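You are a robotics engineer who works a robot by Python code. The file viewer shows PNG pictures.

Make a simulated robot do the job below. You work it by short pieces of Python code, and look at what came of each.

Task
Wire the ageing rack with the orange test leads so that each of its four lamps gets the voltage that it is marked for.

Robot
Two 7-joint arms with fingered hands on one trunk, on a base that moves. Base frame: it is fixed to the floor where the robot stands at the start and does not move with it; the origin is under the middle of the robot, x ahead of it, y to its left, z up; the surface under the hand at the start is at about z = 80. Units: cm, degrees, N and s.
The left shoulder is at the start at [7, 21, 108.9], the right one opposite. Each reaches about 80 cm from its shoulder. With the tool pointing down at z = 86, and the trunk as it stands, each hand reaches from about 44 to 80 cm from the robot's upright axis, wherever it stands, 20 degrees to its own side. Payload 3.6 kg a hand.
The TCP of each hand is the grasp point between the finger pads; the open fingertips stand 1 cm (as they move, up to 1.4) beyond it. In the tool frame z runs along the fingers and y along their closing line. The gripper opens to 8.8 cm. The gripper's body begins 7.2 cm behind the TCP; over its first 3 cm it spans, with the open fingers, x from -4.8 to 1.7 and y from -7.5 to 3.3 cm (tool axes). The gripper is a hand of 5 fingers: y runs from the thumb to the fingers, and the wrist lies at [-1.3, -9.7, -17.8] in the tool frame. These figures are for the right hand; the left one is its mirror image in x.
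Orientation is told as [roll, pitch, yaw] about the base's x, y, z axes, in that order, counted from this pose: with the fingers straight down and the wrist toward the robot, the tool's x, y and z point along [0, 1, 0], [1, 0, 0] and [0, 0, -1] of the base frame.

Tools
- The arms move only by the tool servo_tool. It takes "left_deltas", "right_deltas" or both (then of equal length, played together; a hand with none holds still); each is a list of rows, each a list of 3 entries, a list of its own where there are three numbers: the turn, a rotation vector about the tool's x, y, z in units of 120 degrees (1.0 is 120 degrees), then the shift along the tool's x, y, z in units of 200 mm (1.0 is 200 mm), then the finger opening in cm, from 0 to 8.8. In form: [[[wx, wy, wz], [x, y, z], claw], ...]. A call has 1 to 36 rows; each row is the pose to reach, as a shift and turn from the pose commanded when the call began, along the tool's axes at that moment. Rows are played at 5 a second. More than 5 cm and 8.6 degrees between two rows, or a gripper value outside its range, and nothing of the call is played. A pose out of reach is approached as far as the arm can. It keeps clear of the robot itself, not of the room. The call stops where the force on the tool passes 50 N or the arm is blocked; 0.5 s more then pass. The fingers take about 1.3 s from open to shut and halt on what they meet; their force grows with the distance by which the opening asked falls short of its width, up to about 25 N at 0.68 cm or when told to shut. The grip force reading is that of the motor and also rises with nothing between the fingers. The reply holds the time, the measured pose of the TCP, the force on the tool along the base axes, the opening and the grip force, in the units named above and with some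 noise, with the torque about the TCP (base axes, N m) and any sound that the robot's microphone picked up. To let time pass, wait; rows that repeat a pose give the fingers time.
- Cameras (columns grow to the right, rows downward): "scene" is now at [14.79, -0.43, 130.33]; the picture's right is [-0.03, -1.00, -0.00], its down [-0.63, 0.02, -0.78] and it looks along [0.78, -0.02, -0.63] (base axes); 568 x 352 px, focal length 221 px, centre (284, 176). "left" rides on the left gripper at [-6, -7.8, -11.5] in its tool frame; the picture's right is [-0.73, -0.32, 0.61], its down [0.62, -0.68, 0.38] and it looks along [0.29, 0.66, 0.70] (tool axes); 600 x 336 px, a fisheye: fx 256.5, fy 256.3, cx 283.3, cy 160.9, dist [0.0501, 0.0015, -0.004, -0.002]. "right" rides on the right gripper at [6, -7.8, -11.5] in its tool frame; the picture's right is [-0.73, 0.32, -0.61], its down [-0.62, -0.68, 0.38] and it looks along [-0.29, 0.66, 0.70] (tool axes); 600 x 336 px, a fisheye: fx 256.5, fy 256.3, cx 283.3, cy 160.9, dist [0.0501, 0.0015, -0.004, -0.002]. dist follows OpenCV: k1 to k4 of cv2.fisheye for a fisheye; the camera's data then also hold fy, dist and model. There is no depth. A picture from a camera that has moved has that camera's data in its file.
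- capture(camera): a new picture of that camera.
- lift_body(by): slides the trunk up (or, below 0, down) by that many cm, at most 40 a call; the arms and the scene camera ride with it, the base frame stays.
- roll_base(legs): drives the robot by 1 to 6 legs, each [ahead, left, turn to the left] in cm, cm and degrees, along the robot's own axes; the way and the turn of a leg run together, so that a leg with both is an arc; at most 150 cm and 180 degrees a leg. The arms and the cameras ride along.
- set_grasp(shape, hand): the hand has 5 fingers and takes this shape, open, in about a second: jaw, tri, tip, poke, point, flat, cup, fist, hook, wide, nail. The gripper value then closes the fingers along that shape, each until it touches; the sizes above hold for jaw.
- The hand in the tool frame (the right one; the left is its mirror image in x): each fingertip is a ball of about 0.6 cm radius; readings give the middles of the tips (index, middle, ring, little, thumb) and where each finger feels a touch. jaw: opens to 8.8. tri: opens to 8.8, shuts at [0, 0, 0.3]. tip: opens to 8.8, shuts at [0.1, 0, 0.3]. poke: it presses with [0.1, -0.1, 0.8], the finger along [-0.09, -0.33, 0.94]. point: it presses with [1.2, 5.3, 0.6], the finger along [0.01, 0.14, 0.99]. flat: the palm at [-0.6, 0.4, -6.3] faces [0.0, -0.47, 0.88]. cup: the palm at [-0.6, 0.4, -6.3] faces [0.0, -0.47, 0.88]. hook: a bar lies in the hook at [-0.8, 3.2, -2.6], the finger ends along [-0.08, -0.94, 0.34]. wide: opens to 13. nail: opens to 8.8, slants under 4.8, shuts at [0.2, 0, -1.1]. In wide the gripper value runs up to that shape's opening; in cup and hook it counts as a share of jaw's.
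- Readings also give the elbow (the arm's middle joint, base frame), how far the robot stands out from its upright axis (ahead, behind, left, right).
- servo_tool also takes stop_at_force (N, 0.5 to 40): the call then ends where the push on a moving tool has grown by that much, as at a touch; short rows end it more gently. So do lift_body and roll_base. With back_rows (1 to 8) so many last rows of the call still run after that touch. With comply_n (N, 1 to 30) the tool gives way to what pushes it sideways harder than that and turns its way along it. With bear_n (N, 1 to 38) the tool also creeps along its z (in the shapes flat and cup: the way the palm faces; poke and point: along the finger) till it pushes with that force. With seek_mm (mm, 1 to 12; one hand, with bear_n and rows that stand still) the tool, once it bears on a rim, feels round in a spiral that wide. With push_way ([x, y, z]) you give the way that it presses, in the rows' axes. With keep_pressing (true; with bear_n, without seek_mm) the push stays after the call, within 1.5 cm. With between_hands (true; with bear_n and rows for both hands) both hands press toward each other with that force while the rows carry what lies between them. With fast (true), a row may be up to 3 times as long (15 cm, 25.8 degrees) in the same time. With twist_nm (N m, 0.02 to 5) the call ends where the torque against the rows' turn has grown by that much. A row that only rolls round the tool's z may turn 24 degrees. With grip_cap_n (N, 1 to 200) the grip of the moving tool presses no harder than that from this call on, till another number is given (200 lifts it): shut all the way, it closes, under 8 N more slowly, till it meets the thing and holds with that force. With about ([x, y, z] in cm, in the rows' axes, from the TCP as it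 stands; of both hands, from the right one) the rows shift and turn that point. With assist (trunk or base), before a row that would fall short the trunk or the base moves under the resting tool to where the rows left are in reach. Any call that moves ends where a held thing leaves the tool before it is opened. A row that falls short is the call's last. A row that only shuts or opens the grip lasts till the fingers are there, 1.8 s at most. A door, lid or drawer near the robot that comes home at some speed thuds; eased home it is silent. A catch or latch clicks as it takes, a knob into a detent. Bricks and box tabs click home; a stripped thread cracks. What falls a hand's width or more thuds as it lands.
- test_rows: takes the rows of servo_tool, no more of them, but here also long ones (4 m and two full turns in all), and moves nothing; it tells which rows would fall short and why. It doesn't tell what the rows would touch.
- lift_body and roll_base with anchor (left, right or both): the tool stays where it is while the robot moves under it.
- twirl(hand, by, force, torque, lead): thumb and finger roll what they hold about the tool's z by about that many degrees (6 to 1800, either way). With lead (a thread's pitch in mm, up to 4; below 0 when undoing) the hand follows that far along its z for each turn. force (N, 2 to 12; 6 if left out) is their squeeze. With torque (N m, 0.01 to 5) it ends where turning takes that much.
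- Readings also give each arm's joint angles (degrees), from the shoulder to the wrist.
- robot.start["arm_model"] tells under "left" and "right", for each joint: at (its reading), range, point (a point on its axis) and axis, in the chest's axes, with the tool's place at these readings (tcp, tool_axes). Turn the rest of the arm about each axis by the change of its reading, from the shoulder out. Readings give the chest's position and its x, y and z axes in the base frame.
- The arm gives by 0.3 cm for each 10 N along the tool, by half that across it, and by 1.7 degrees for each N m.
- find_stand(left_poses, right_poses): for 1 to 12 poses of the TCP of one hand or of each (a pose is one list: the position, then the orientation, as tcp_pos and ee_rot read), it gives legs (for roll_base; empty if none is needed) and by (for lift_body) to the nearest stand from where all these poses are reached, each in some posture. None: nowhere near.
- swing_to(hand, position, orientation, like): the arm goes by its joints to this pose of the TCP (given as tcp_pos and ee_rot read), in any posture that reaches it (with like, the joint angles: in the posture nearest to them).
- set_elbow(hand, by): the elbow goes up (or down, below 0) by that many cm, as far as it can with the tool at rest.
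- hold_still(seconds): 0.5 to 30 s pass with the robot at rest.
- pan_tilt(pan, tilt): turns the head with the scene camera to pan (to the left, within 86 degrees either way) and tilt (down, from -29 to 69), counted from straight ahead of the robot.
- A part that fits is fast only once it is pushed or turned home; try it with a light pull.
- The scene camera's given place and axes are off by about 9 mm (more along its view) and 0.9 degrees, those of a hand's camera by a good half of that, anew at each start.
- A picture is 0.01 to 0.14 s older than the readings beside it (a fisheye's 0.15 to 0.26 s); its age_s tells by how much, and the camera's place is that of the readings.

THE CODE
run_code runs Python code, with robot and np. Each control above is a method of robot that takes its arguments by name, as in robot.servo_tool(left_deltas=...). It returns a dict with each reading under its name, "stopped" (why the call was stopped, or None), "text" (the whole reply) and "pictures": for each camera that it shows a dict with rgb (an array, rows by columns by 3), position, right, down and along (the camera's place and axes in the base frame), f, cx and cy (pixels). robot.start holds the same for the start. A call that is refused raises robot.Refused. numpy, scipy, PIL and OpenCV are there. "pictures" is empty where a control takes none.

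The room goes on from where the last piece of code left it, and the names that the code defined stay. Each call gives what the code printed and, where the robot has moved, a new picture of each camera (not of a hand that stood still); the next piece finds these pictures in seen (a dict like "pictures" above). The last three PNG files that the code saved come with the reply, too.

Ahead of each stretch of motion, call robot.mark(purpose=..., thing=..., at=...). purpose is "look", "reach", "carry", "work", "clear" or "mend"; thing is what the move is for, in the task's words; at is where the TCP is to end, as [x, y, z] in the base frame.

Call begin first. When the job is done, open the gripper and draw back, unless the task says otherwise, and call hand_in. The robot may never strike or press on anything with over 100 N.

Request:
begin()

```text
The code runs in /workdir/runs/start0.
time: 0.0
left_tcp_pos: [46.77, 7.09, 121.81]
left_ee_rot: [0.2, 0.0, 0.0]
left_force: [0.2, -0.3, 0.0]
left_moment: [-0.01, -0.02, 0.01]
left_gripper_width: 8.78
left_grasp_force: 0.1
left_shape: jaw
left_fingertips: [[-0.5, 4.93, 0.23], [0.94, 5.04, 0.27], [2.29, 4.96, -0.03], [3.59, 4.79, -1.58], [0.02, -4.99, 0.1]]
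left_joint angles: [149.8, 27.7, -109.0, 95.2, 109.5, -80.8, 62.5]
left_elbow: [21.8, 32.94, 132.9]
right_tcp_pos: [42.29, -38.15, 114.84]
right_ee_rot: [0.0, -0.1, 0.0]
right_force: [-0.3, 0.1, -0.1]
right_moment: [-0.01, -0.01, 0.01]
right_gripper_width: 8.78
right_grasp_force: 0.1
right_shape: jaw
right_fingertips: [[0.5, 4.85, 0.19], [-0.88, 4.96, 0.38], [-2.28, 4.99, -0.06], [-3.65, 4.89, -1.6], [-0.02, -4.99, 0.07]]
right_joint angles: [14.3, 115.0, 14.0, 109.6, -71.2, 72.9, -155.3]
right_elbow: [6.38, -48.63, 122.64]
trunk travel left (down, up): [-62.5, 31.5]
robot x, y, heading: [-0.27, -0.16, 0.1]
stands out: [53.2, 26.7, 39.9, 56.1]
chest position: [0.2, -0.06, 108.86]
chest axes: [[1.0, 0.0, -0.0018], [0.0, 1.0, 0.001], [0.0018, -0.001, 1.0]]
head pan, tilt: [-1.7, 39.0]
at 0 s; pictures: scene, right, left
```

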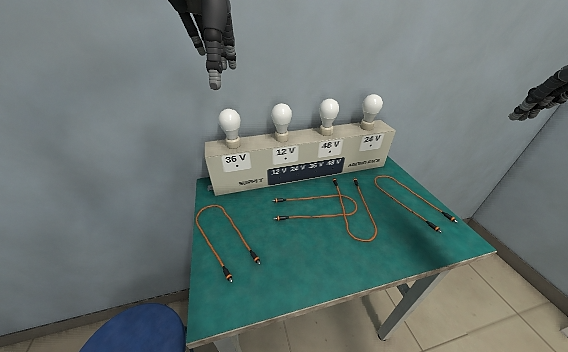

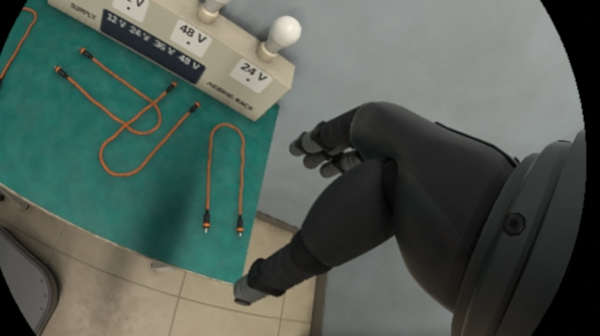

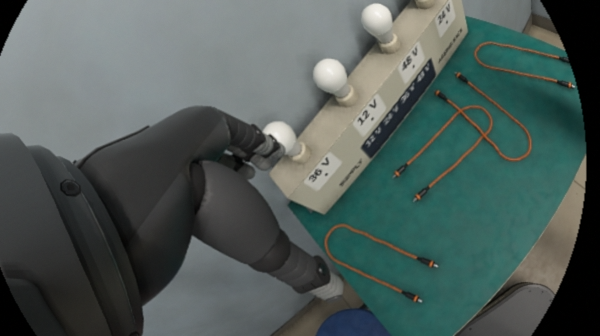

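```python
import numpy as np, cv2
from PIL import Image
print(robot.start.keys())
P=robot.start['pictures']
for k,v in P.items():
    print(k,{a:(b if a!='rgb' else b.shape) for a,b in v.items()})
def zoom(pic,x0,y0,x1,y1,s,name):
    im=Image.fromarray(pic['rgb'][y0:y1,x0:x1]).resize(((x1-x0)*s,(y1-y0)*s),Image.BICUBIC); im.save(name)
zoom(P['scene'],190,80,480,300,5,'a.png')
zoom(P['right'],0,0,310,250,4,'b.png')
zoom(P['left'],260,0,600,320,4,'c.png')
print(robot.start['arm_model'])
```

```text
dict_keys(['stopped', 'text', 'time', 'left_tcp_pos', 'left_ee_rot', 'left_force', 'left_moment', 'left_gripper_width', 'left_grasp_force', 'left_shape', 'left_fingertips', 'left_joint angles', 'left_elbow', 'right_tcp_pos', 'right_ee_rot', 'right_force', 'right_moment', 'right_gripper_width', 'right_grasp_force', 'right_shape', 'right_fingertips', 'right_joint angles', 'right_elbow', 'trunk travel left (down, up)', 'robot x, y, heading', 'stands out', 'chest position', 'chest axes', 'head pan, tilt', 'pictures', 'arm_model'])
scene {'position': array([ 14.79,  -0.43, 130.33]), 'right': array([-0.0301, -0.9995, -0.001 ]), 'down': array([-0.6309,  0.0197, -0.7756]), 'along': array([ 0.7753, -0.0227, -0.6312]), 'f': 220.7, 'cx': 284.0, 'cy': 176.0, 'age_s': 0.032, 'rgb': (352, 568, 3)}
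right {'position': array([ 34.33, -32.1 , 126.38]), 'right': array([ 0.3237, -0.7272,  0.6053]), 'down': array([-0.6816, -0.6229, -0.3838]), 'along': array([ 0.6562, -0.2884, -0.6973]), 'f': 256.5, 'cx': 283.3, 'cy': 160.9, 'fy': 256.3, 'dist': array([ 0.0501,  0.0015, -0.004 , -0.002 ]), 'model': 'fisheye', 'age_s': 0.199, 'rgb': (336, 600, 3)}
left {'position': array([ 39.05,   1.1 , 133.15]), 'right': array([-0.3229, -0.7246, -0.6088]), 'down': array([-0.6816,  0.6244, -0.3816]), 'along': array([ 0.6566,  0.2917, -0.6955]), 'f': 256.5, 'cx': 283.3, 'cy': 160.9, 'fy': 256.3, 'dist': array([ 0.0501,  0.0015, -0.004 , -0.002 ]), 'model': 'fisheye', 'age_s': 0.195, 'rgb': (336, 600, 3)}
{'left': {'at': [149.83, 27.73, -108.96, 95.15, 109.52, -80.83, 62.48], 'range': [[-66.0, 170.0], [-23.0, 147.0], [-147.0, 147.0], [2.0, 144.0], [-164.0, 164.0], [-81.0, 81.0], [-172.0, 172.0]], 'point': [[6.8, 14.35, 0.01], [6.8, 21.14, 0.01], [10.88, 25.43, 7.05], [21.86, 33.0, 24.13], [27.56, 25.98, 27.8], [36.67, 8.64, 30.76], [39.99, 8.64, 26.37]], 'axis': [[0.0, -1.0, 0.001], [-0.8655, 0.0005, 0.5009], [-0.4434, -0.4661, -0.7656], [0.7428, 0.2869, -0.6049], [-0.4598, 0.8754, -0.1494], [-0.7069, -0.4626, -0.5351], [-0.6039, 0.0008, 0.797]], 'slides': [False, False, False, False, False, False, False], 'tcp': [46.4, 7.37, 13.0], 'tool_axes': [[0.0, 1.0, -0.001], [1.0, 0.0, 0.0026], [0.0026, -0.001, -1.0]]}, 'right': {'at': [14.25, 114.96, 14.04, 109.56, -71.18, 72.94, -155.27], 'range': [[-66.0, 170.0], [-23.0, 147.0], [-147.0, 147.0], [2.0, 144.0], [-164.0, 164.0], [-81.0, 81.0], [-172.0, 172.0]], 'point': [[6.8, -14.12, 0.04], [6.8, -20.92, 0.05], [5.84, -29.26, 3.82], [6.17, -48.42, 13.94], [14.84, -47.07, 18.21], [32.06, -39.15, 23.96], [35.38, -39.15, 19.57]], 'axis': [[0.0, -1.0,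 0.001], [-0.9688, -0.0003, -0.248], [-0.1046, -0.9062, 0.4097], [-0.4532, 0.4101, 0.7915], [0.8692, 0.4003, 0.2903], [-0.3334, 0.908, -0.2539], [0.6041, -0.001, -0.7969]], 'slides': [False, False, False, False, False, False, False], 'tcp': [41.8, -37.91, 6.2], 'tool_axes': [[0.0, 1.0, -0.0013], [1.0, 0.0, 0.0029], [0.0029, -0.0013, -1.0]]}}
at 0 s; pictures: a.png, b.png, c.png
```

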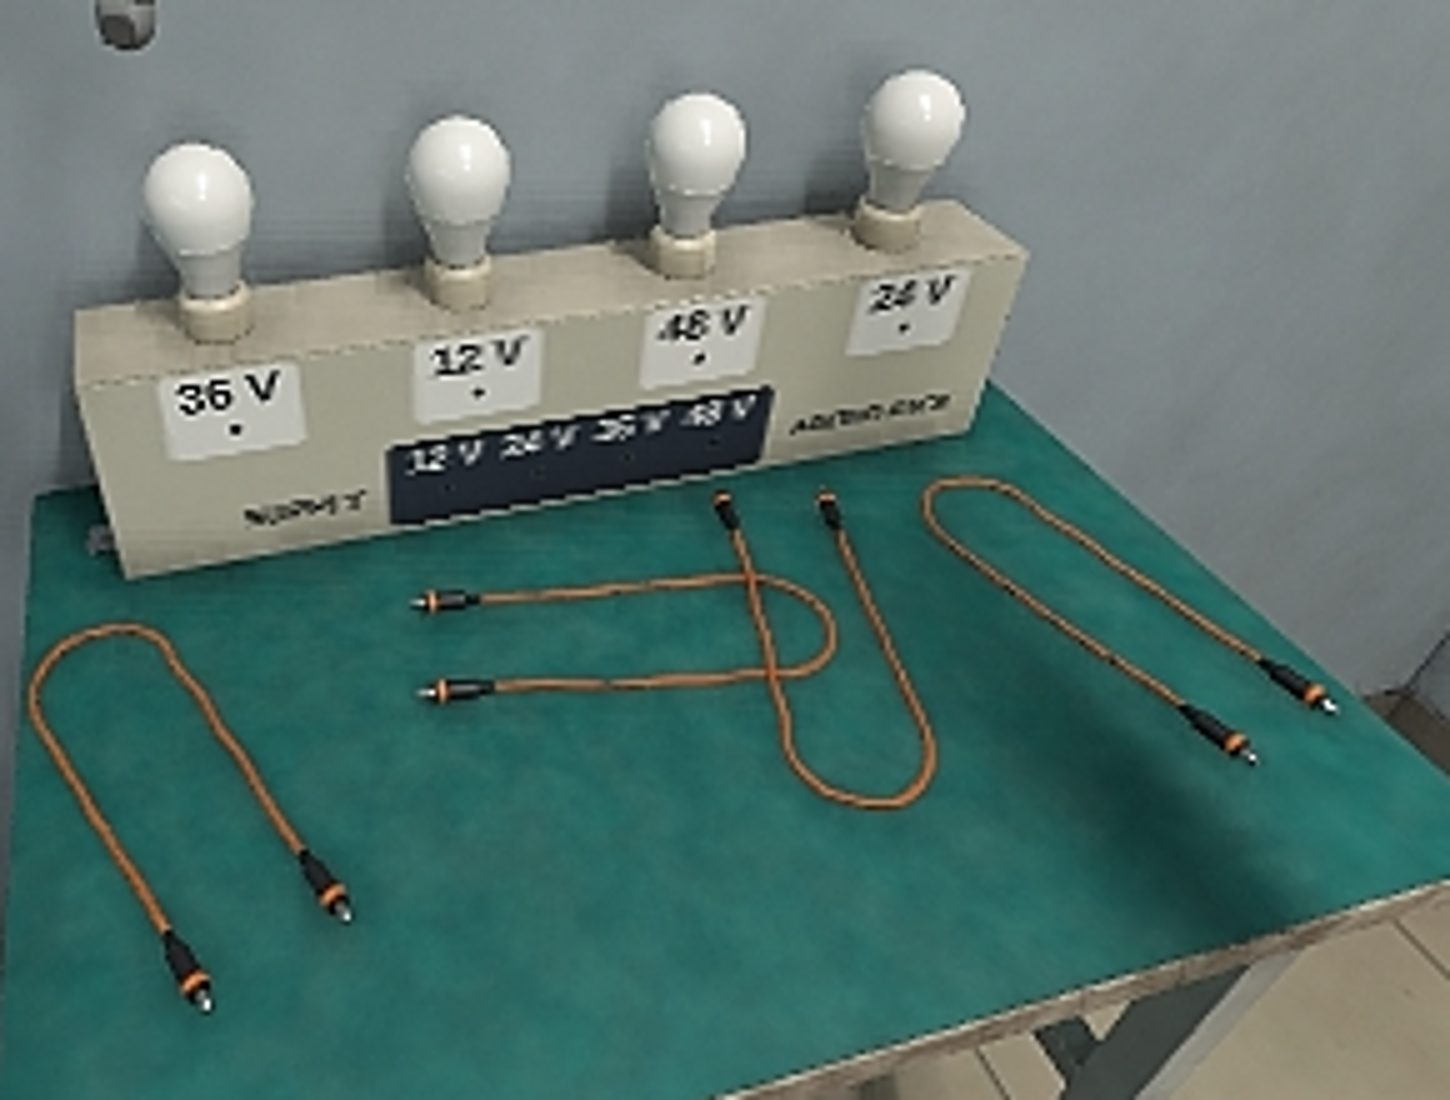

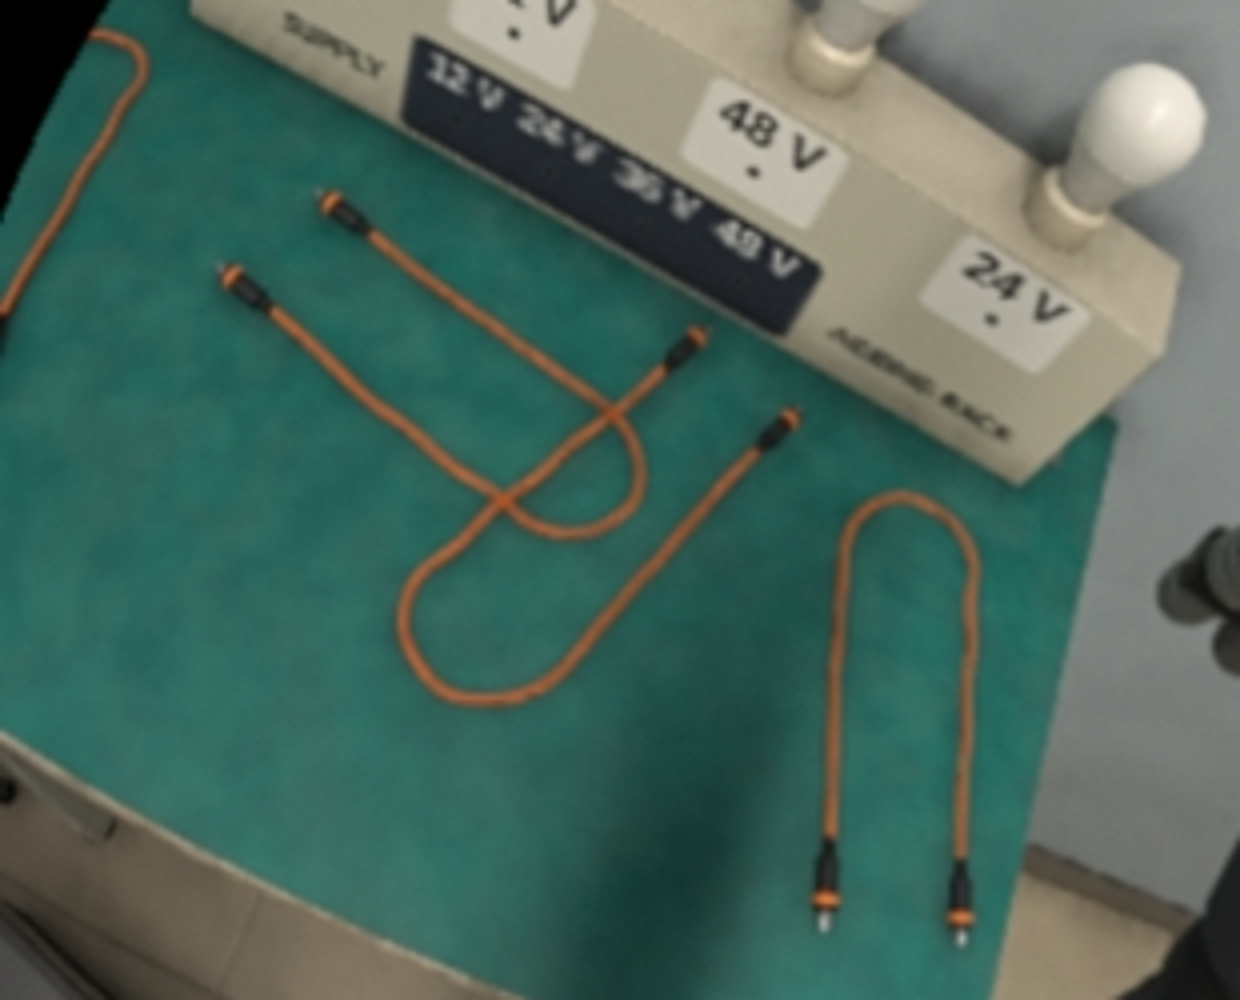

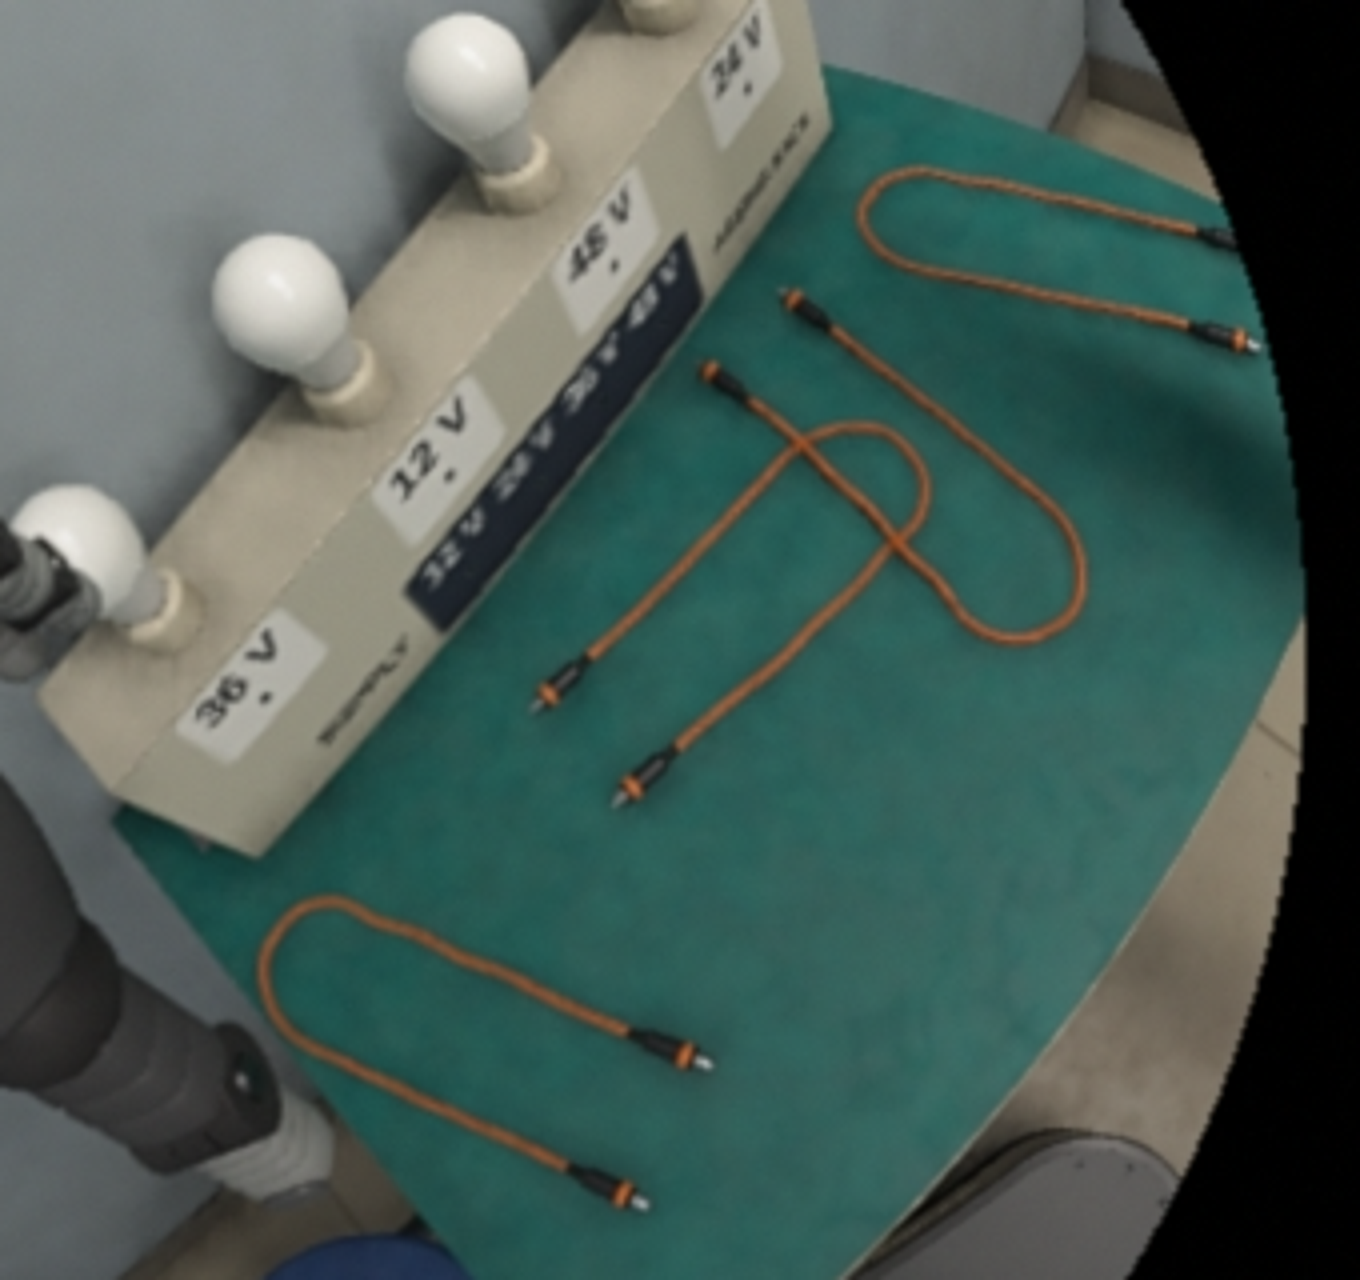

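```python
import time
from scipy.spatial.transform import Rotation as Rot
from scipy.optimize import least_squares
def camR(p): return np.array([p['right'],p['down'],p['along']],float)
def ray(p,u,v):
    if p.get('model')=='fisheye':
        K=np.array([[p['f'],0,p['cx']],[0,p['fy'],p['cy']],[0,0,1.]])
        x=(u-p['cx'])/p['f']; y=(v-p['cy'])/p['fy']
        td=np.hypot(x,y); th=td; k=p['dist']
        for i in range(20):
            f=th*(1+k[0]*th**2+k[1]*th**4+k[2]*th**6+k[3]*th**8)-td
            df=1+3*k[0]*th**2+5*k[1]*th**4+7*k[2]*th**6+9*k[3]*th**8
            th-=f/df
        d=np.array([np.sin(th)*x/max(td,1e-9),np.sin(th)*y/max(td,1e-9),np.cos(th)])
    else:
        d=np.array([(u-p['cx'])/p['f'],(v-p['cy'])/p['f'],1.]); d/=np.linalg.norm(d)
    w=camR(p).T@d
    return np.array(p['position'],float), w/np.linalg.norm(w)
def proj(p,X):
    X=np.asarray(X,float)
    c=(X-np.array(p['position']))@camR(p).T
    if p.get('model')=='fisheye':
        r=np.hypot(c[...,0],c[...,1]); th=np.arctan2(r,c[...,2]); k=p['dist']
        td=th*(1+k[0]*th**2+k[1]*th**4+k[2]*th**6+k[3]*th**8)
        return np.stack([p['cx']+p['f']*td*c[...,0]/np.maximum(r,1e-9),p['cy']+p['fy']*td*c[...,1]/np.maximum(r,1e-9)],-1)
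    return np.stack([p['cx']+p['f']*c[...,0]/c[...,2],p['cy']+p['f']*c[...,1]/c[...,2]],-1)
def onz(p,u,v,z):
    o,d=ray(p,u,v); return o+d*(z-o[2])/d[2]
def tri(obs):
    A=np.zeros((3,3));b=np.zeros(3);rs=[]
    for p,u,v in obs:
        o,d=ray(p,u,v);M=np.eye(3)-np.outer(d,d);A+=M;b+=M@o;rs.append((o,M))
    X=np.linalg.solve(A,b)
    return X,[round(float(np.linalg.norm(M@(X-o))),2) for o,M in rs]
def avg(cam,n=8):
    ims=[];ps=[]
    for i in range(n):
        r=robot.capture(camera=cam); p=r['pictures'][cam]; ims.append(p['rgb'].astype(float)); ps.append(p)
    q=dict(ps[-1])
    for k in ['position','right','down','along']: q[k]=np.mean([p[k] for p in ps],0)
    q['rgb']=np.clip(np.mean(ims,0)+.5,0,255).astype(np.uint8); q['f32']=np.mean(ims,0)
    q['sd']=np.std([p['position'] for p in ps],0)
    q['reading']=r
    return q
np.set_printoptions(precision=2,suppress=True,linewidth=160)
S0=avg('scene');R0=avg('right');L0=avg('left')
for q in (S0,R0,L0): print(q['position'],q['sd'],q['along'])
print(S0['reading']['text'])
def zoomg(pic,x0,y0,x1,y1,s,name,gamma=1.0,grid=10,pts=None):
    a=pic['rgb'][y0:y1,x0:x1].astype(float)/255
    a=(a**gamma*255).astype(np.uint8)
    im=cv2.resize(a,None,fx=s,fy=s,interpolation=cv2.INTER_CUBIC)
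    im=np.ascontiguousarray(im)
    if grid:
        for x in range((x0//grid+1)*grid,x1,grid):
            X=int((x-x0+.5)*s); cv2.line(im,(X,0),(X,8),(255,255,0),1); cv2.putText(im,str(x),(X-12,20),0,.35,(255,255,0),1)
        for y in range((y0//grid+1)*grid,y1,grid):
            Y=int((y-y0+.5)*s); cv2.line(im,(0,Y),(8,Y),(255,255,0),1); cv2.putText(im,str(y),(10,Y+4),0,.35,(255,255,0),1)
    if pts is not None:
        for u,v in pts:
            c=(int((u-x0+.5)*s),int((v-y0+.5)*s)); cv2.drawMarker(im,c,(255,0,255),cv2.MARKER_CROSS,9,1)
    Image.fromarray(im).save(name)
zoomg(S0,200,110,400,210,7,'a.png',0.6)
zoomg(R0,40,0,300,130,6,'b.png',0.6)
zoomg(L0,260,0,480,220,6,'c.png',0.6)
```

```text
[ 14.79  -0.43 130.33] [0. 0. 0.] [ 0.78 -0.02 -0.63]
[ 34.33 -32.1  126.38] [0. 0. 0.] [ 0.66 -0.29 -0.7 ]
[ 39.05   1.1  133.15] [0. 0. 0.] [ 0.66  0.29 -0.7 ]
taken
at 0 s; pictures: a.png, b.png, c.png
```

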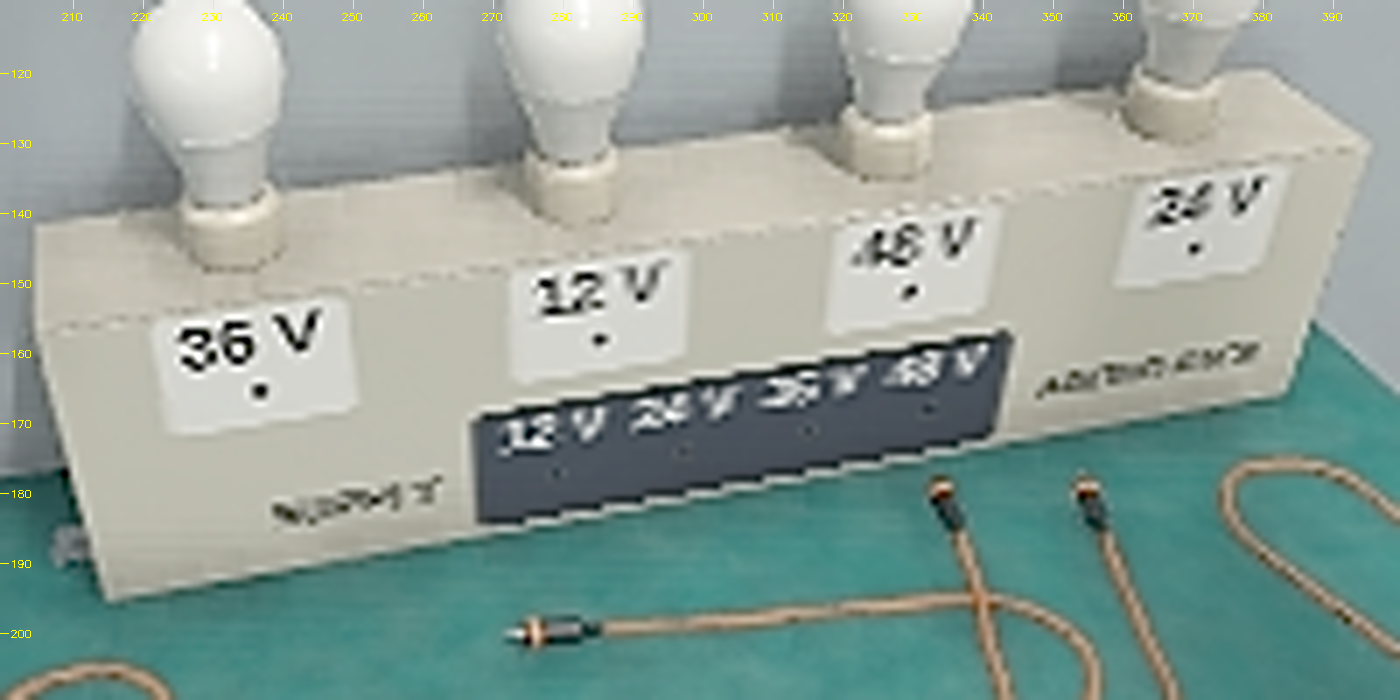

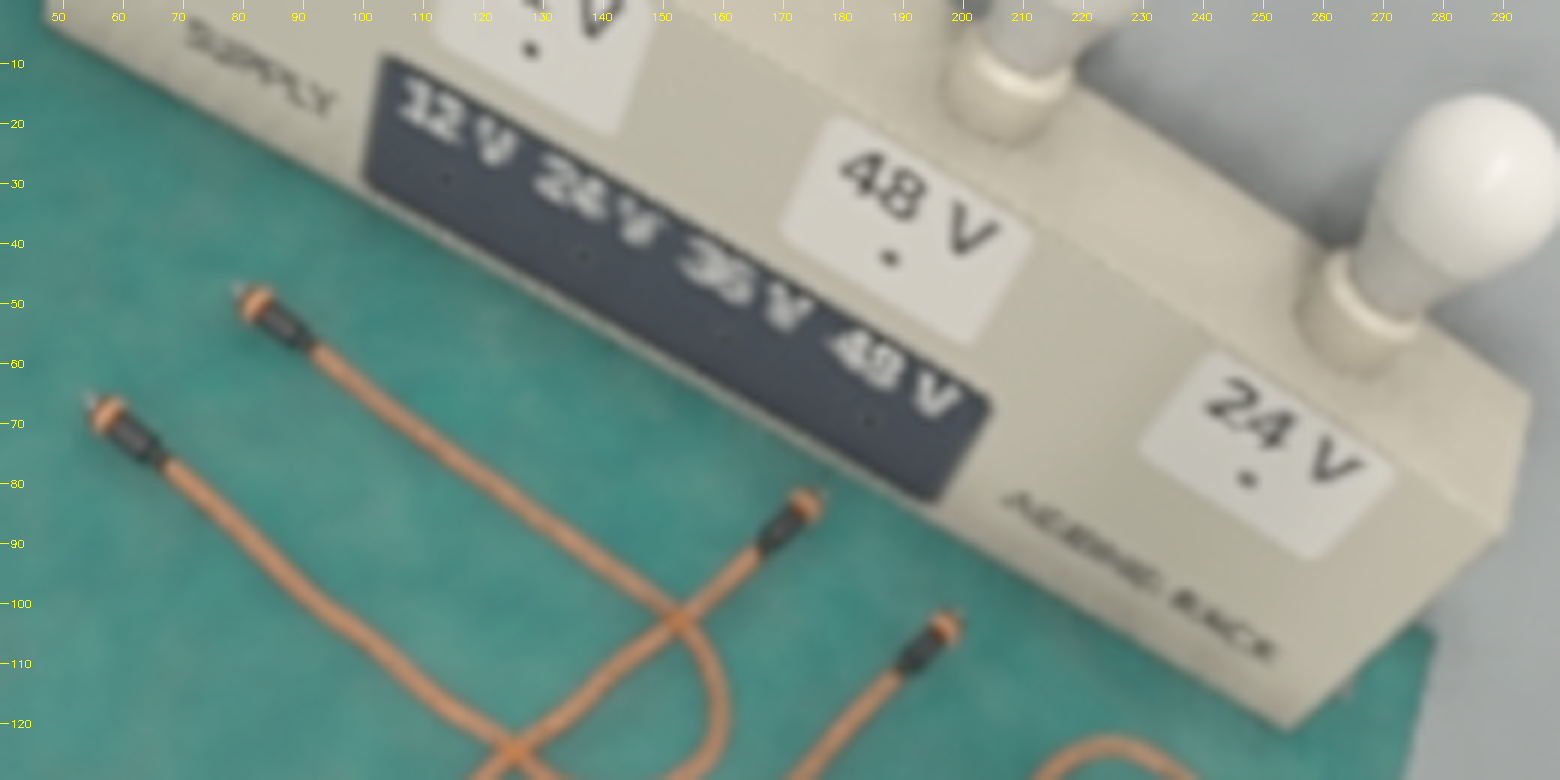

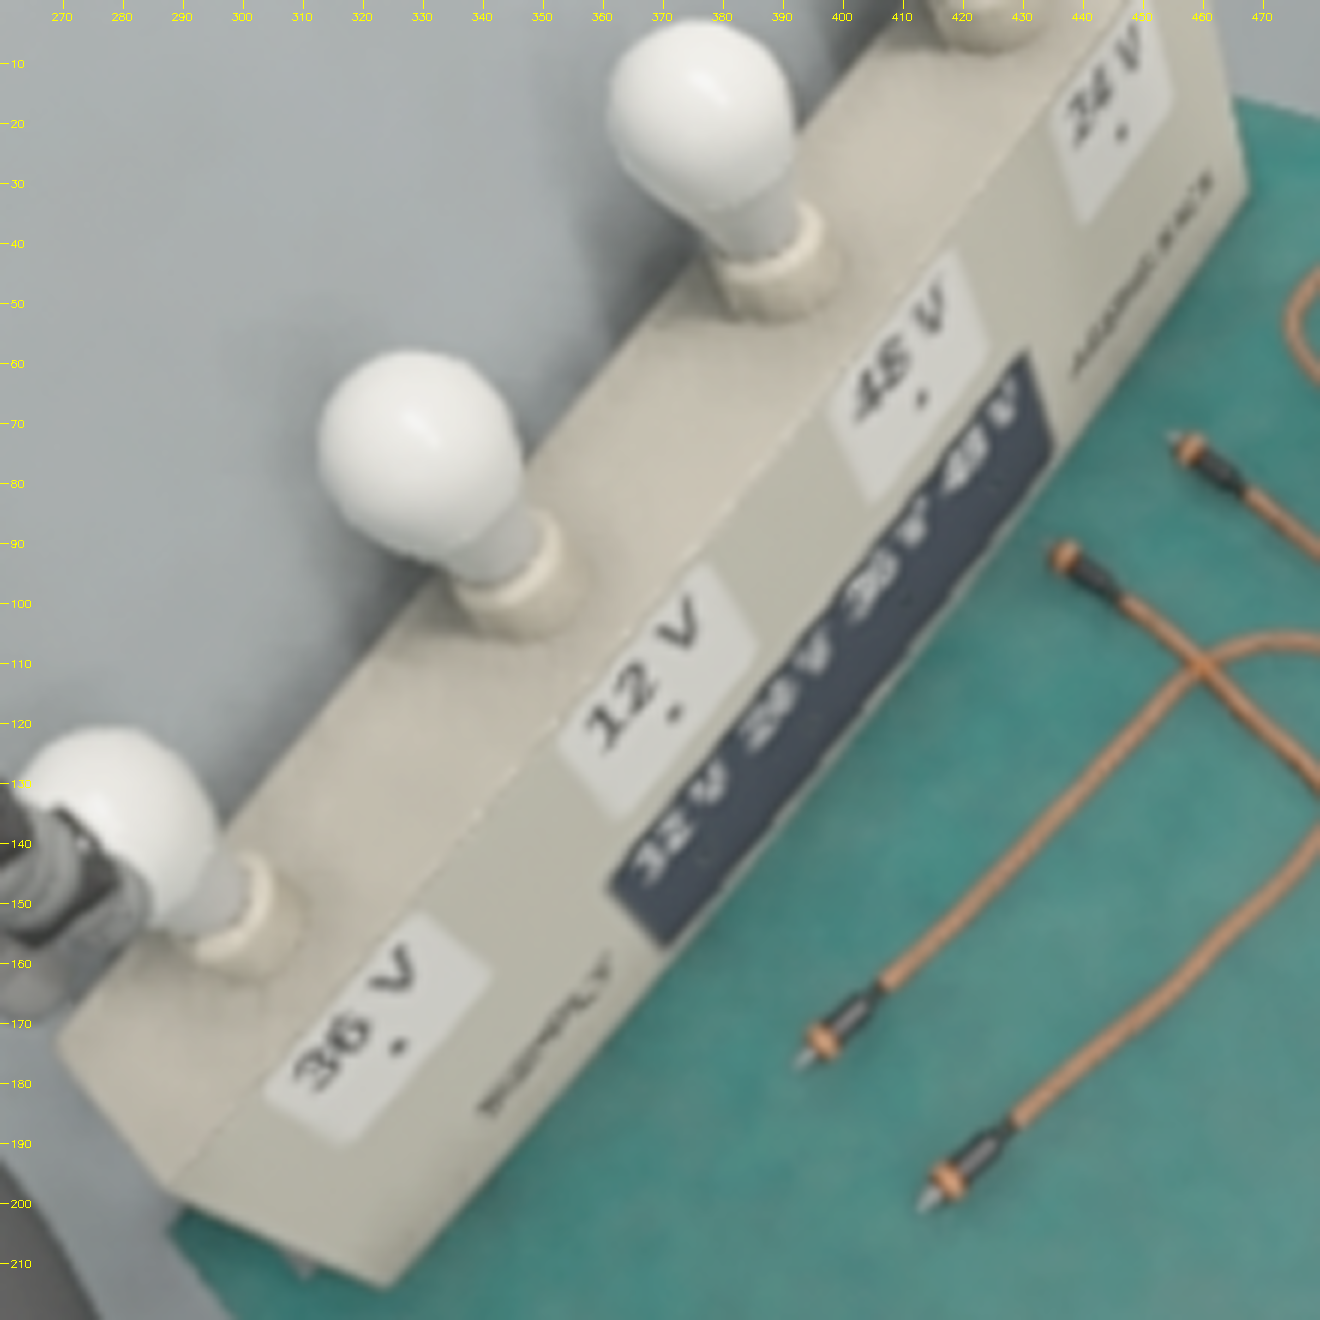

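```python
def dark_c(p,u,v,r=3):
    g=p['f32'].mean(2) if 'f32' in p else p['rgb'].astype(float).mean(2)
    for it in range(3):
        x0,y0=int(round(u)),int(round(v))
        w=g[y0-r:y0+r+1,x0-r:x0+r+1]
        bg=np.median(np.r_[w[0],w[-1],w[:,0],w[:,-1]])
        d=np.clip(bg-w,0,None); d=np.clip(d-0.25*d.max(),0,None)
        yy,xx=np.mgrid[y0-r:y0+r+1,x0-r:x0+r+1]
        u=(d*xx).sum()/d.sum(); v=(d*yy).sum()/d.sum()
    return u,v
def orange_c(p,u,v,r=3):
    a=p['f32'] if 'f32' in p else p['rgb'].astype(float)
    g=a[...,0]-0.5*(a[...,1]+a[...,2])
    for it in range(3):
        x0,y0=int(round(u)),int(round(v))
        d=np.clip(g[y0-r:y0+r+1,x0-r:x0+r+1],0,None); d=np.clip(d-0.25*d.max(),0,None)
        yy,xx=np.mgrid[y0-r:y0+r+1,x0-r:x0+r+1]
        u=(d*xx).sum()/d.sum(); v=(d*yy).sum()/d.sum()
    return u,v
O={'L36':{'S':(236.6,165.4),'L':(326,174)},
'L12':{'S':(285.1,158.1),'R':(128,7.7),'L':(371.8,118.5)},
'L48':{'S':(329.4,151.2),'R':(187.8,42.5),'L':(413,66.2)},
'L24':{'S':(370.1,144.9),'R':(247.3,79.5),'L':(446.3,21.5)},
'S12':{'S':(279.2,176.9),'R':(113.8,29.5)},'S24':{'S':(297.5,173.8),'R':(137,42.2)},'S36':{'S':(315.2,170.8),'R':(160.3,55.7)},'S48':{'S':(332.4,167.9),'R':(184.3,69.7)},
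'TL':{'S':(205.5,156.5),'L':(287.2,197.8)},'TR':{'S':(395.1,130.4),'R':(290.7,88.2)},'BL':{'S':(214.8,195.4),'L':(324,214.3),'R':(47,3.7)},'BR':{'S':(383.2,165.9),'R':(254.2,121.3),'L':(467.8,31.2)},
'A1':{'S':(229,276.3),'L':(415.6,298.5)},'A2':{'S':(256.3,258.5),'L':(431.8,263.5)},
'B1':{'S':(276.3,200),'L':(396.8,173),'R':(82.3,50)},'B2':{'S':(278.3,217.7),'L':(417.5,196),'R':(57.5,68.3)},
'C1':{'S':(334,179.3),'L':(437,92),'R':(173.6,83.6)},'C2':{'S':(354.8,179.3),'L':(458,74.5),'R':(197,104)},
'D1':{'S':(436.5,228),'L':(569.5,84.5),'R':(206,224.5)},'D2':{'S':(452.5,218.5),'R':(239.8,229)}}
C0={'S':S0,'R':R0,'L':L0}
for k,o in O.items():
    for c in o:
        if k[0]=='L': o[c]=dark_c(C0[c],*o[c],2)
        elif k[0] in 'ABCD' and k[1] in '12': o[c]=orange_c(C0[c],*o[c],3)
    X,e=tri([(C0[c],*o[c]) for c in o]); print(k,X,e,{c:np.round(o[c],1).tolist() for c in o})
```

```text
L36 [68.11 11.8  91.3 ] [0.32, 0.32] {'S': [236.6, 165.4], 'L': [325.9, 174.0]}
L12 [71.13 -2.58 91.65] [0.1, 0.03, 0.12] {'S': [285.3, 158.1], 'R': [128.0, 7.9], 'L': [371.9, 118.5]}
L48 [ 74.49 -16.81  91.73] [0.08, 0.07, 0.03] {'S': [329.4, 151.2], 'R': [187.9, 42.6], 'L': [413.2, 66.0]}
L24 [ 77.78 -31.01  91.83] [0.2, 0.18, 0.09] {'S': [370.3, 145.1], 'R': [247.4, 79.4], 'L': [446.5, 21.7]}
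S12 [70.76 -0.5  84.4 ] [0.01, 0.01] {'S': [279.2, 176.9], 'R': [113.8, 29.5]}
S24 [72.27 -6.61 84.43] [0.05, 0.05] {'S': [297.5, 173.8], 'R': [137.0, 42.2]}
S36 [ 73.55 -12.7   84.58] [0.07, 0.07] {'S': [315.2, 170.8], 'R': [160.3, 55.7]}
S48 [ 74.93 -18.8   84.67] [0.11, 0.11] {'S': [332.4, 167.9], 'R': [184.3, 69.7]}
TL [66.14 19.53 95.95] [0.25, 0.25] {'S': [205.5, 156.5], 'L': [287.2, 197.8]}
TR [ 79.79 -38.97  96.19] [0.25, 0.25] {'S': [395.1, 130.4], 'R': [290.7, 88.2]}
BL [66.17 19.78 81.1 ] [0.37, 0.47, 0.15] {'S': [214.8, 195.4], 'L': [324.0, 214.3], 'R': [47.0, 3.7]}
BR [ 79.68 -38.99  81.81] [0.35, 0.31, 0.06] {'S': [383.2, 165.9], 'R': [254.2, 121.3], 'L': [467.8, 31.2]}
A1 [40.03 11.32 80.59] [0.36, 0.36] {'S': [228.1, 275.7], 'L': [415.2, 298.0]}
A2 [44.05  5.35 80.83] [0.26, 0.26] {'S': [255.8, 258.3], 'L': [430.7, 263.4]}
B1 [62.95  0.47 81.96] [0.24, 0.3, 0.11] {'S': [276.1, 199.9], 'L': [396.8, 173.0], 'R': [82.1, 50.0]}
B2 [56.04 -0.03 81.79] [0.24, 0.31, 0.13] {'S': [278.0, 217.8], 'L': [417.8, 196.2], 'R': [57.3, 68.6]}
C1 [ 72.05 -19.1   82.07] [0.21, 0.07, 0.19] {'S': [333.9, 179.4], 'L': [437.1, 92.3], 'R': [173.9, 83.6]}
C2 [ 71.91 -26.14  82.07] [0.23, 0.02, 0.21] {'S': [354.7, 179.2], 'L': [458.0, 74.4], 'R': [197.2, 104.0]}
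D1 [ 51.1  -42.19  81.91] [0.42, 0.13, 0.32] {'S': [436.2, 228.0], 'L': [569.4, 84.6], 'R': [206.0, 224.2]}
D2 [ 54.02 -48.3   82.34] [0.39, 0.39] {'S': [452.1, 218.3], 'R': [239.6, 228.8]}
at 0 s; pictures: none, as the robot has not moved
```

```python
def corr(p,d):
    # d: 3 translation (camera axes, cm), 3 rotation (camera axes, rad)
    R=camR(p); U,_,Vt=np.linalg.svd(R); R=U@Vt
    q=dict(p); q['position']=np.array(p['position'])+R.T@d[:3]
    R2=(R.T@Rot.from_rotvec(d[3:]).as_matrix()).T
    q['right'],q['down'],q['along']=R2
    return q
def rackpts(r):
    x,y,z,yaw,W,H,ls,lh,ss,sh=r
    t=np.array([np.sin(yaw),-np.cos(yaw),0]); c=np.array([x,y,z]); up=np.array([0,0,1.])
    D={}
    for i,k in enumerate(['L36','L12','L48','L24']): D[k]=c+t*(i-1.5)*ls+up*lh
    for i,k in enumerate(['S12','S24','S36','S48']): D[k]=c+t*(i-1.5)*ss+up*sh
    D['TL']=c-t*W/2+up*H;D['TR']=c+t*W/2+up*H;D['BL']=c-t*W/2;D['BR']=c+t*W/2
    return D
plugs=['A1','A2','B1','B2','C1','C2','D1','D2']
def res(x):
    cams={c:corr(C0[c],x[i*6:i*6+6]) for i,c in enumerate('SRL')}
    D=rackpts(x[18:28])
    for i,k in enumerate(plugs): D[k]=np.r_[x[28+2*i:30+2*i],x[20]+0.7]
    r=[]
    for k,o in O.items():
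        for c in o:
            w=0.25 if k[0]=='L' else 0.5
            r+=list((proj(cams[c],D[k])-o[c])/w)
    r+=list(x[0:3]/np.array([.45,.45,.7]))+list(x[3:6]/np.radians(.55))
    for i in (6,12): r+=list(x[i:i+3]/np.array([.27,.27,.4]))+list(x[i+3:i+6]/np.radians(.33))
    return np.array(r)
x0=np.r_[np.zeros(18),72.9,-9.7,81.2,np.radians(13),60,15,14.6,10.5,6.25,3.3,np.ravel([tri([(C0[c],*O[k][c]) for c in O[k]])[0][:2] for k in plugs])]
s=least_squares(res,x0); x=s.x
print('cost',s.cost,len(s.fun)); 
for i in range(3): print(x[i*6:i*6+3],np.degrees(x[i*6+3:i*6+6]))
print(x[18:28],np.degrees(x[21])); print(x[28:].reshape(-1,2))
cov=np.linalg.inv(s.jac.T@s.jac); print(np.sqrt(np.diag(cov))[18:28]); print(s.fun)
BA0=x.copy()
Sc=corr(S0,x[:6]);Rc=corr(R0,x[6:12]);Lc=corr(L0,x[12:18])
def topview(p,z,x0,x1,y0,y1,s):
    xs=np.arange(x1,x0,-1/s); ys=np.arange(y1,y0,-1/s)
    X,Y=np.meshgrid(xs,ys,indexing='ij'); uv=proj(p,np.stack([X,Y,np.full_like(X,z)],-1)).astype(np.float32)
    im=cv2.remap(p['rgb'],uv[...,0],uv[...,1],cv2.INTER_CUBIC)
    for xx in range(int(np.ceil(x0/5)*5),int(x1),5):
        cv2.putText(im,str(xx),(0,int((x1-xx)*s)+4),0,.4,(255,255,0),1)
        for yy in range(int(np.ceil(y0/5)*5),int(y1),5):
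            cv2.circle(im,(int((y1-yy)*s),int((x1-xx)*s)),1,(255,255,0),-1)
    for yy in range(int(np.ceil(y0/5)*5),int(y1),5): cv2.putText(im,str(yy),(int((y1-yy)*s)-8,12),0,.4,(255,255,0),1)
    return im
Image.fromarray(topview(Sc,x[20]+.4,20,92,-65,30,13)).save('a.png')
robot.mark(purpose='reach',thing='plug of the first orange test lead',at=[70.5,-19.3,82])
r=robot.set_grasp(shape='tip',hand='right'); print(r['text'])
```

```text
cost 11.883462068664395 118
[0.11 0.26 0.96] [ 0.34 -0.06 -0.07]
[-0.03  0.02  0.11] [-0.18 -0.21  0.37]
[-0.15 -0.01 -0.39] [-0.25 -0.19  0.01]
[73.03 -9.62 81.47  0.23 60.19 14.51 14.66 10.07  6.23  3.01] 13.395606304565485
[[ 39.73  10.97]
 [ 43.71   5.23]
 [ 62.93   0.52]
 [ 55.95  -0.01]
 [ 72.04 -18.97]
 [ 71.88 -25.98]
 [ 51.06 -41.79]
 [ 54.21 -48.03]]
[0.58 0.24 0.68 0.   0.74 0.21 0.18 0.14 0.09 0.09]
[ 0.8  -0.07 -0.24 -0.   -0.58 -0.09 -0.    0.17  0.32 -0.57  0.29  0.34  0.06 -0.12 -0.05  0.13  0.02  0.22  0.32  0.39 -0.05 -0.19 -0.18  0.37  0.55 -0.37
 -0.09  0.37 -0.13 -0.06 -0.04  0.38  0.47 -0.07 -0.18  0.39  0.26 -0.28 -1.96  0.53  0.22  0.07  0.94 -0.76 -1.13 -0.4   0.4  -0.02  0.14  0.1  -0.08 -0.34
 -0.17 -0.07 -0.24  0.26 -0.7   1.02  0.58 -0.14 -0.33  0.41  0.26  0.01 -0.17  0.12 -0.07 -0.6   0.1   0.33  0.1   0.2  -0.05 -0.74  0.29  0.4   0.07 -0.
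  0.28 -0.39  0.07 -0.41 -0.56 -0.09  0.24 -0.28  0.24 -0.4  -0.47 -0.28 -0.36  0.23 -0.1  -0.22  0.04  0.26 -0.52  0.21  0.27  0.27  0.25  0.58  1.37  0.62
 -0.11 -0.13 -0.09  0.08  0.28 -0.53 -0.64  1.13 -0.57 -0.04 -0.98 -0.75 -0.56  0.03]
time: 0.9
left_tcp_pos: [46.79, 7.07, 121.86]
left_ee_rot: [0.2, 0.0, 0.0]
left_force: [-0.3, 0.4, 0.3]
left_moment: [-0.01, -0.02, -0.02]
left_gripper_width: 8.78
left_grasp_force: 0.1
left_shape: jaw
left_fingertips: [[-0.5, 4.93, 0.23], [0.94, 5.04, 0.27], [2.29, 4.96, -0.03], [3.59, 4.79, -1.58], [0.02, -4.99, 0.1]]
left_joint angles: [149.8, 27.6, -108.9, 94.9, 109.6, -80.9, 62.3]
left_elbow: [22.35, 32.68, 132.91]
right_tcp_pos: [42.31, -38.16, 114.86]
right_ee_rot: [0.1, 0.0, 0.0]
right_force: [0.0, 0.2, 0.0]
right_moment: [0.0, -0.05, -0.02]
right_gripper_width: 8.78
right_grasp_force: 0.0
right_shape: tip
right_fingertips: [[-0.02, 4.86, 0.24], [-0.74, -0.28, -3.56], [-2.02, -0.64, -4.15], [-3.14, -0.71, -4.76], [-0.02, -4.99, 0.07]]
right_joint angles: [14.1, 115.0, 14.1, 109.4, -71.1, 72.9, -155.3]
right_elbow: [6.38, -48.63, 122.64]
trunk travel left (down, up): [-62.5, 31.5]
robot x, y, heading: [-0.27, -0.16, 0.1]
stands out: [53.3, 26.7, 39.8, 56.1]
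chest position: [0.19, -0.06, 108.86]
chest axes: [[1.0, 0.0, -0.0018], [0.0, 1.0, 0.001], [0.0018, -0.001, 1.0]]
head pan, tilt: [-1.7, 39.0]
at 1 s; pictures: scene, a.png
```

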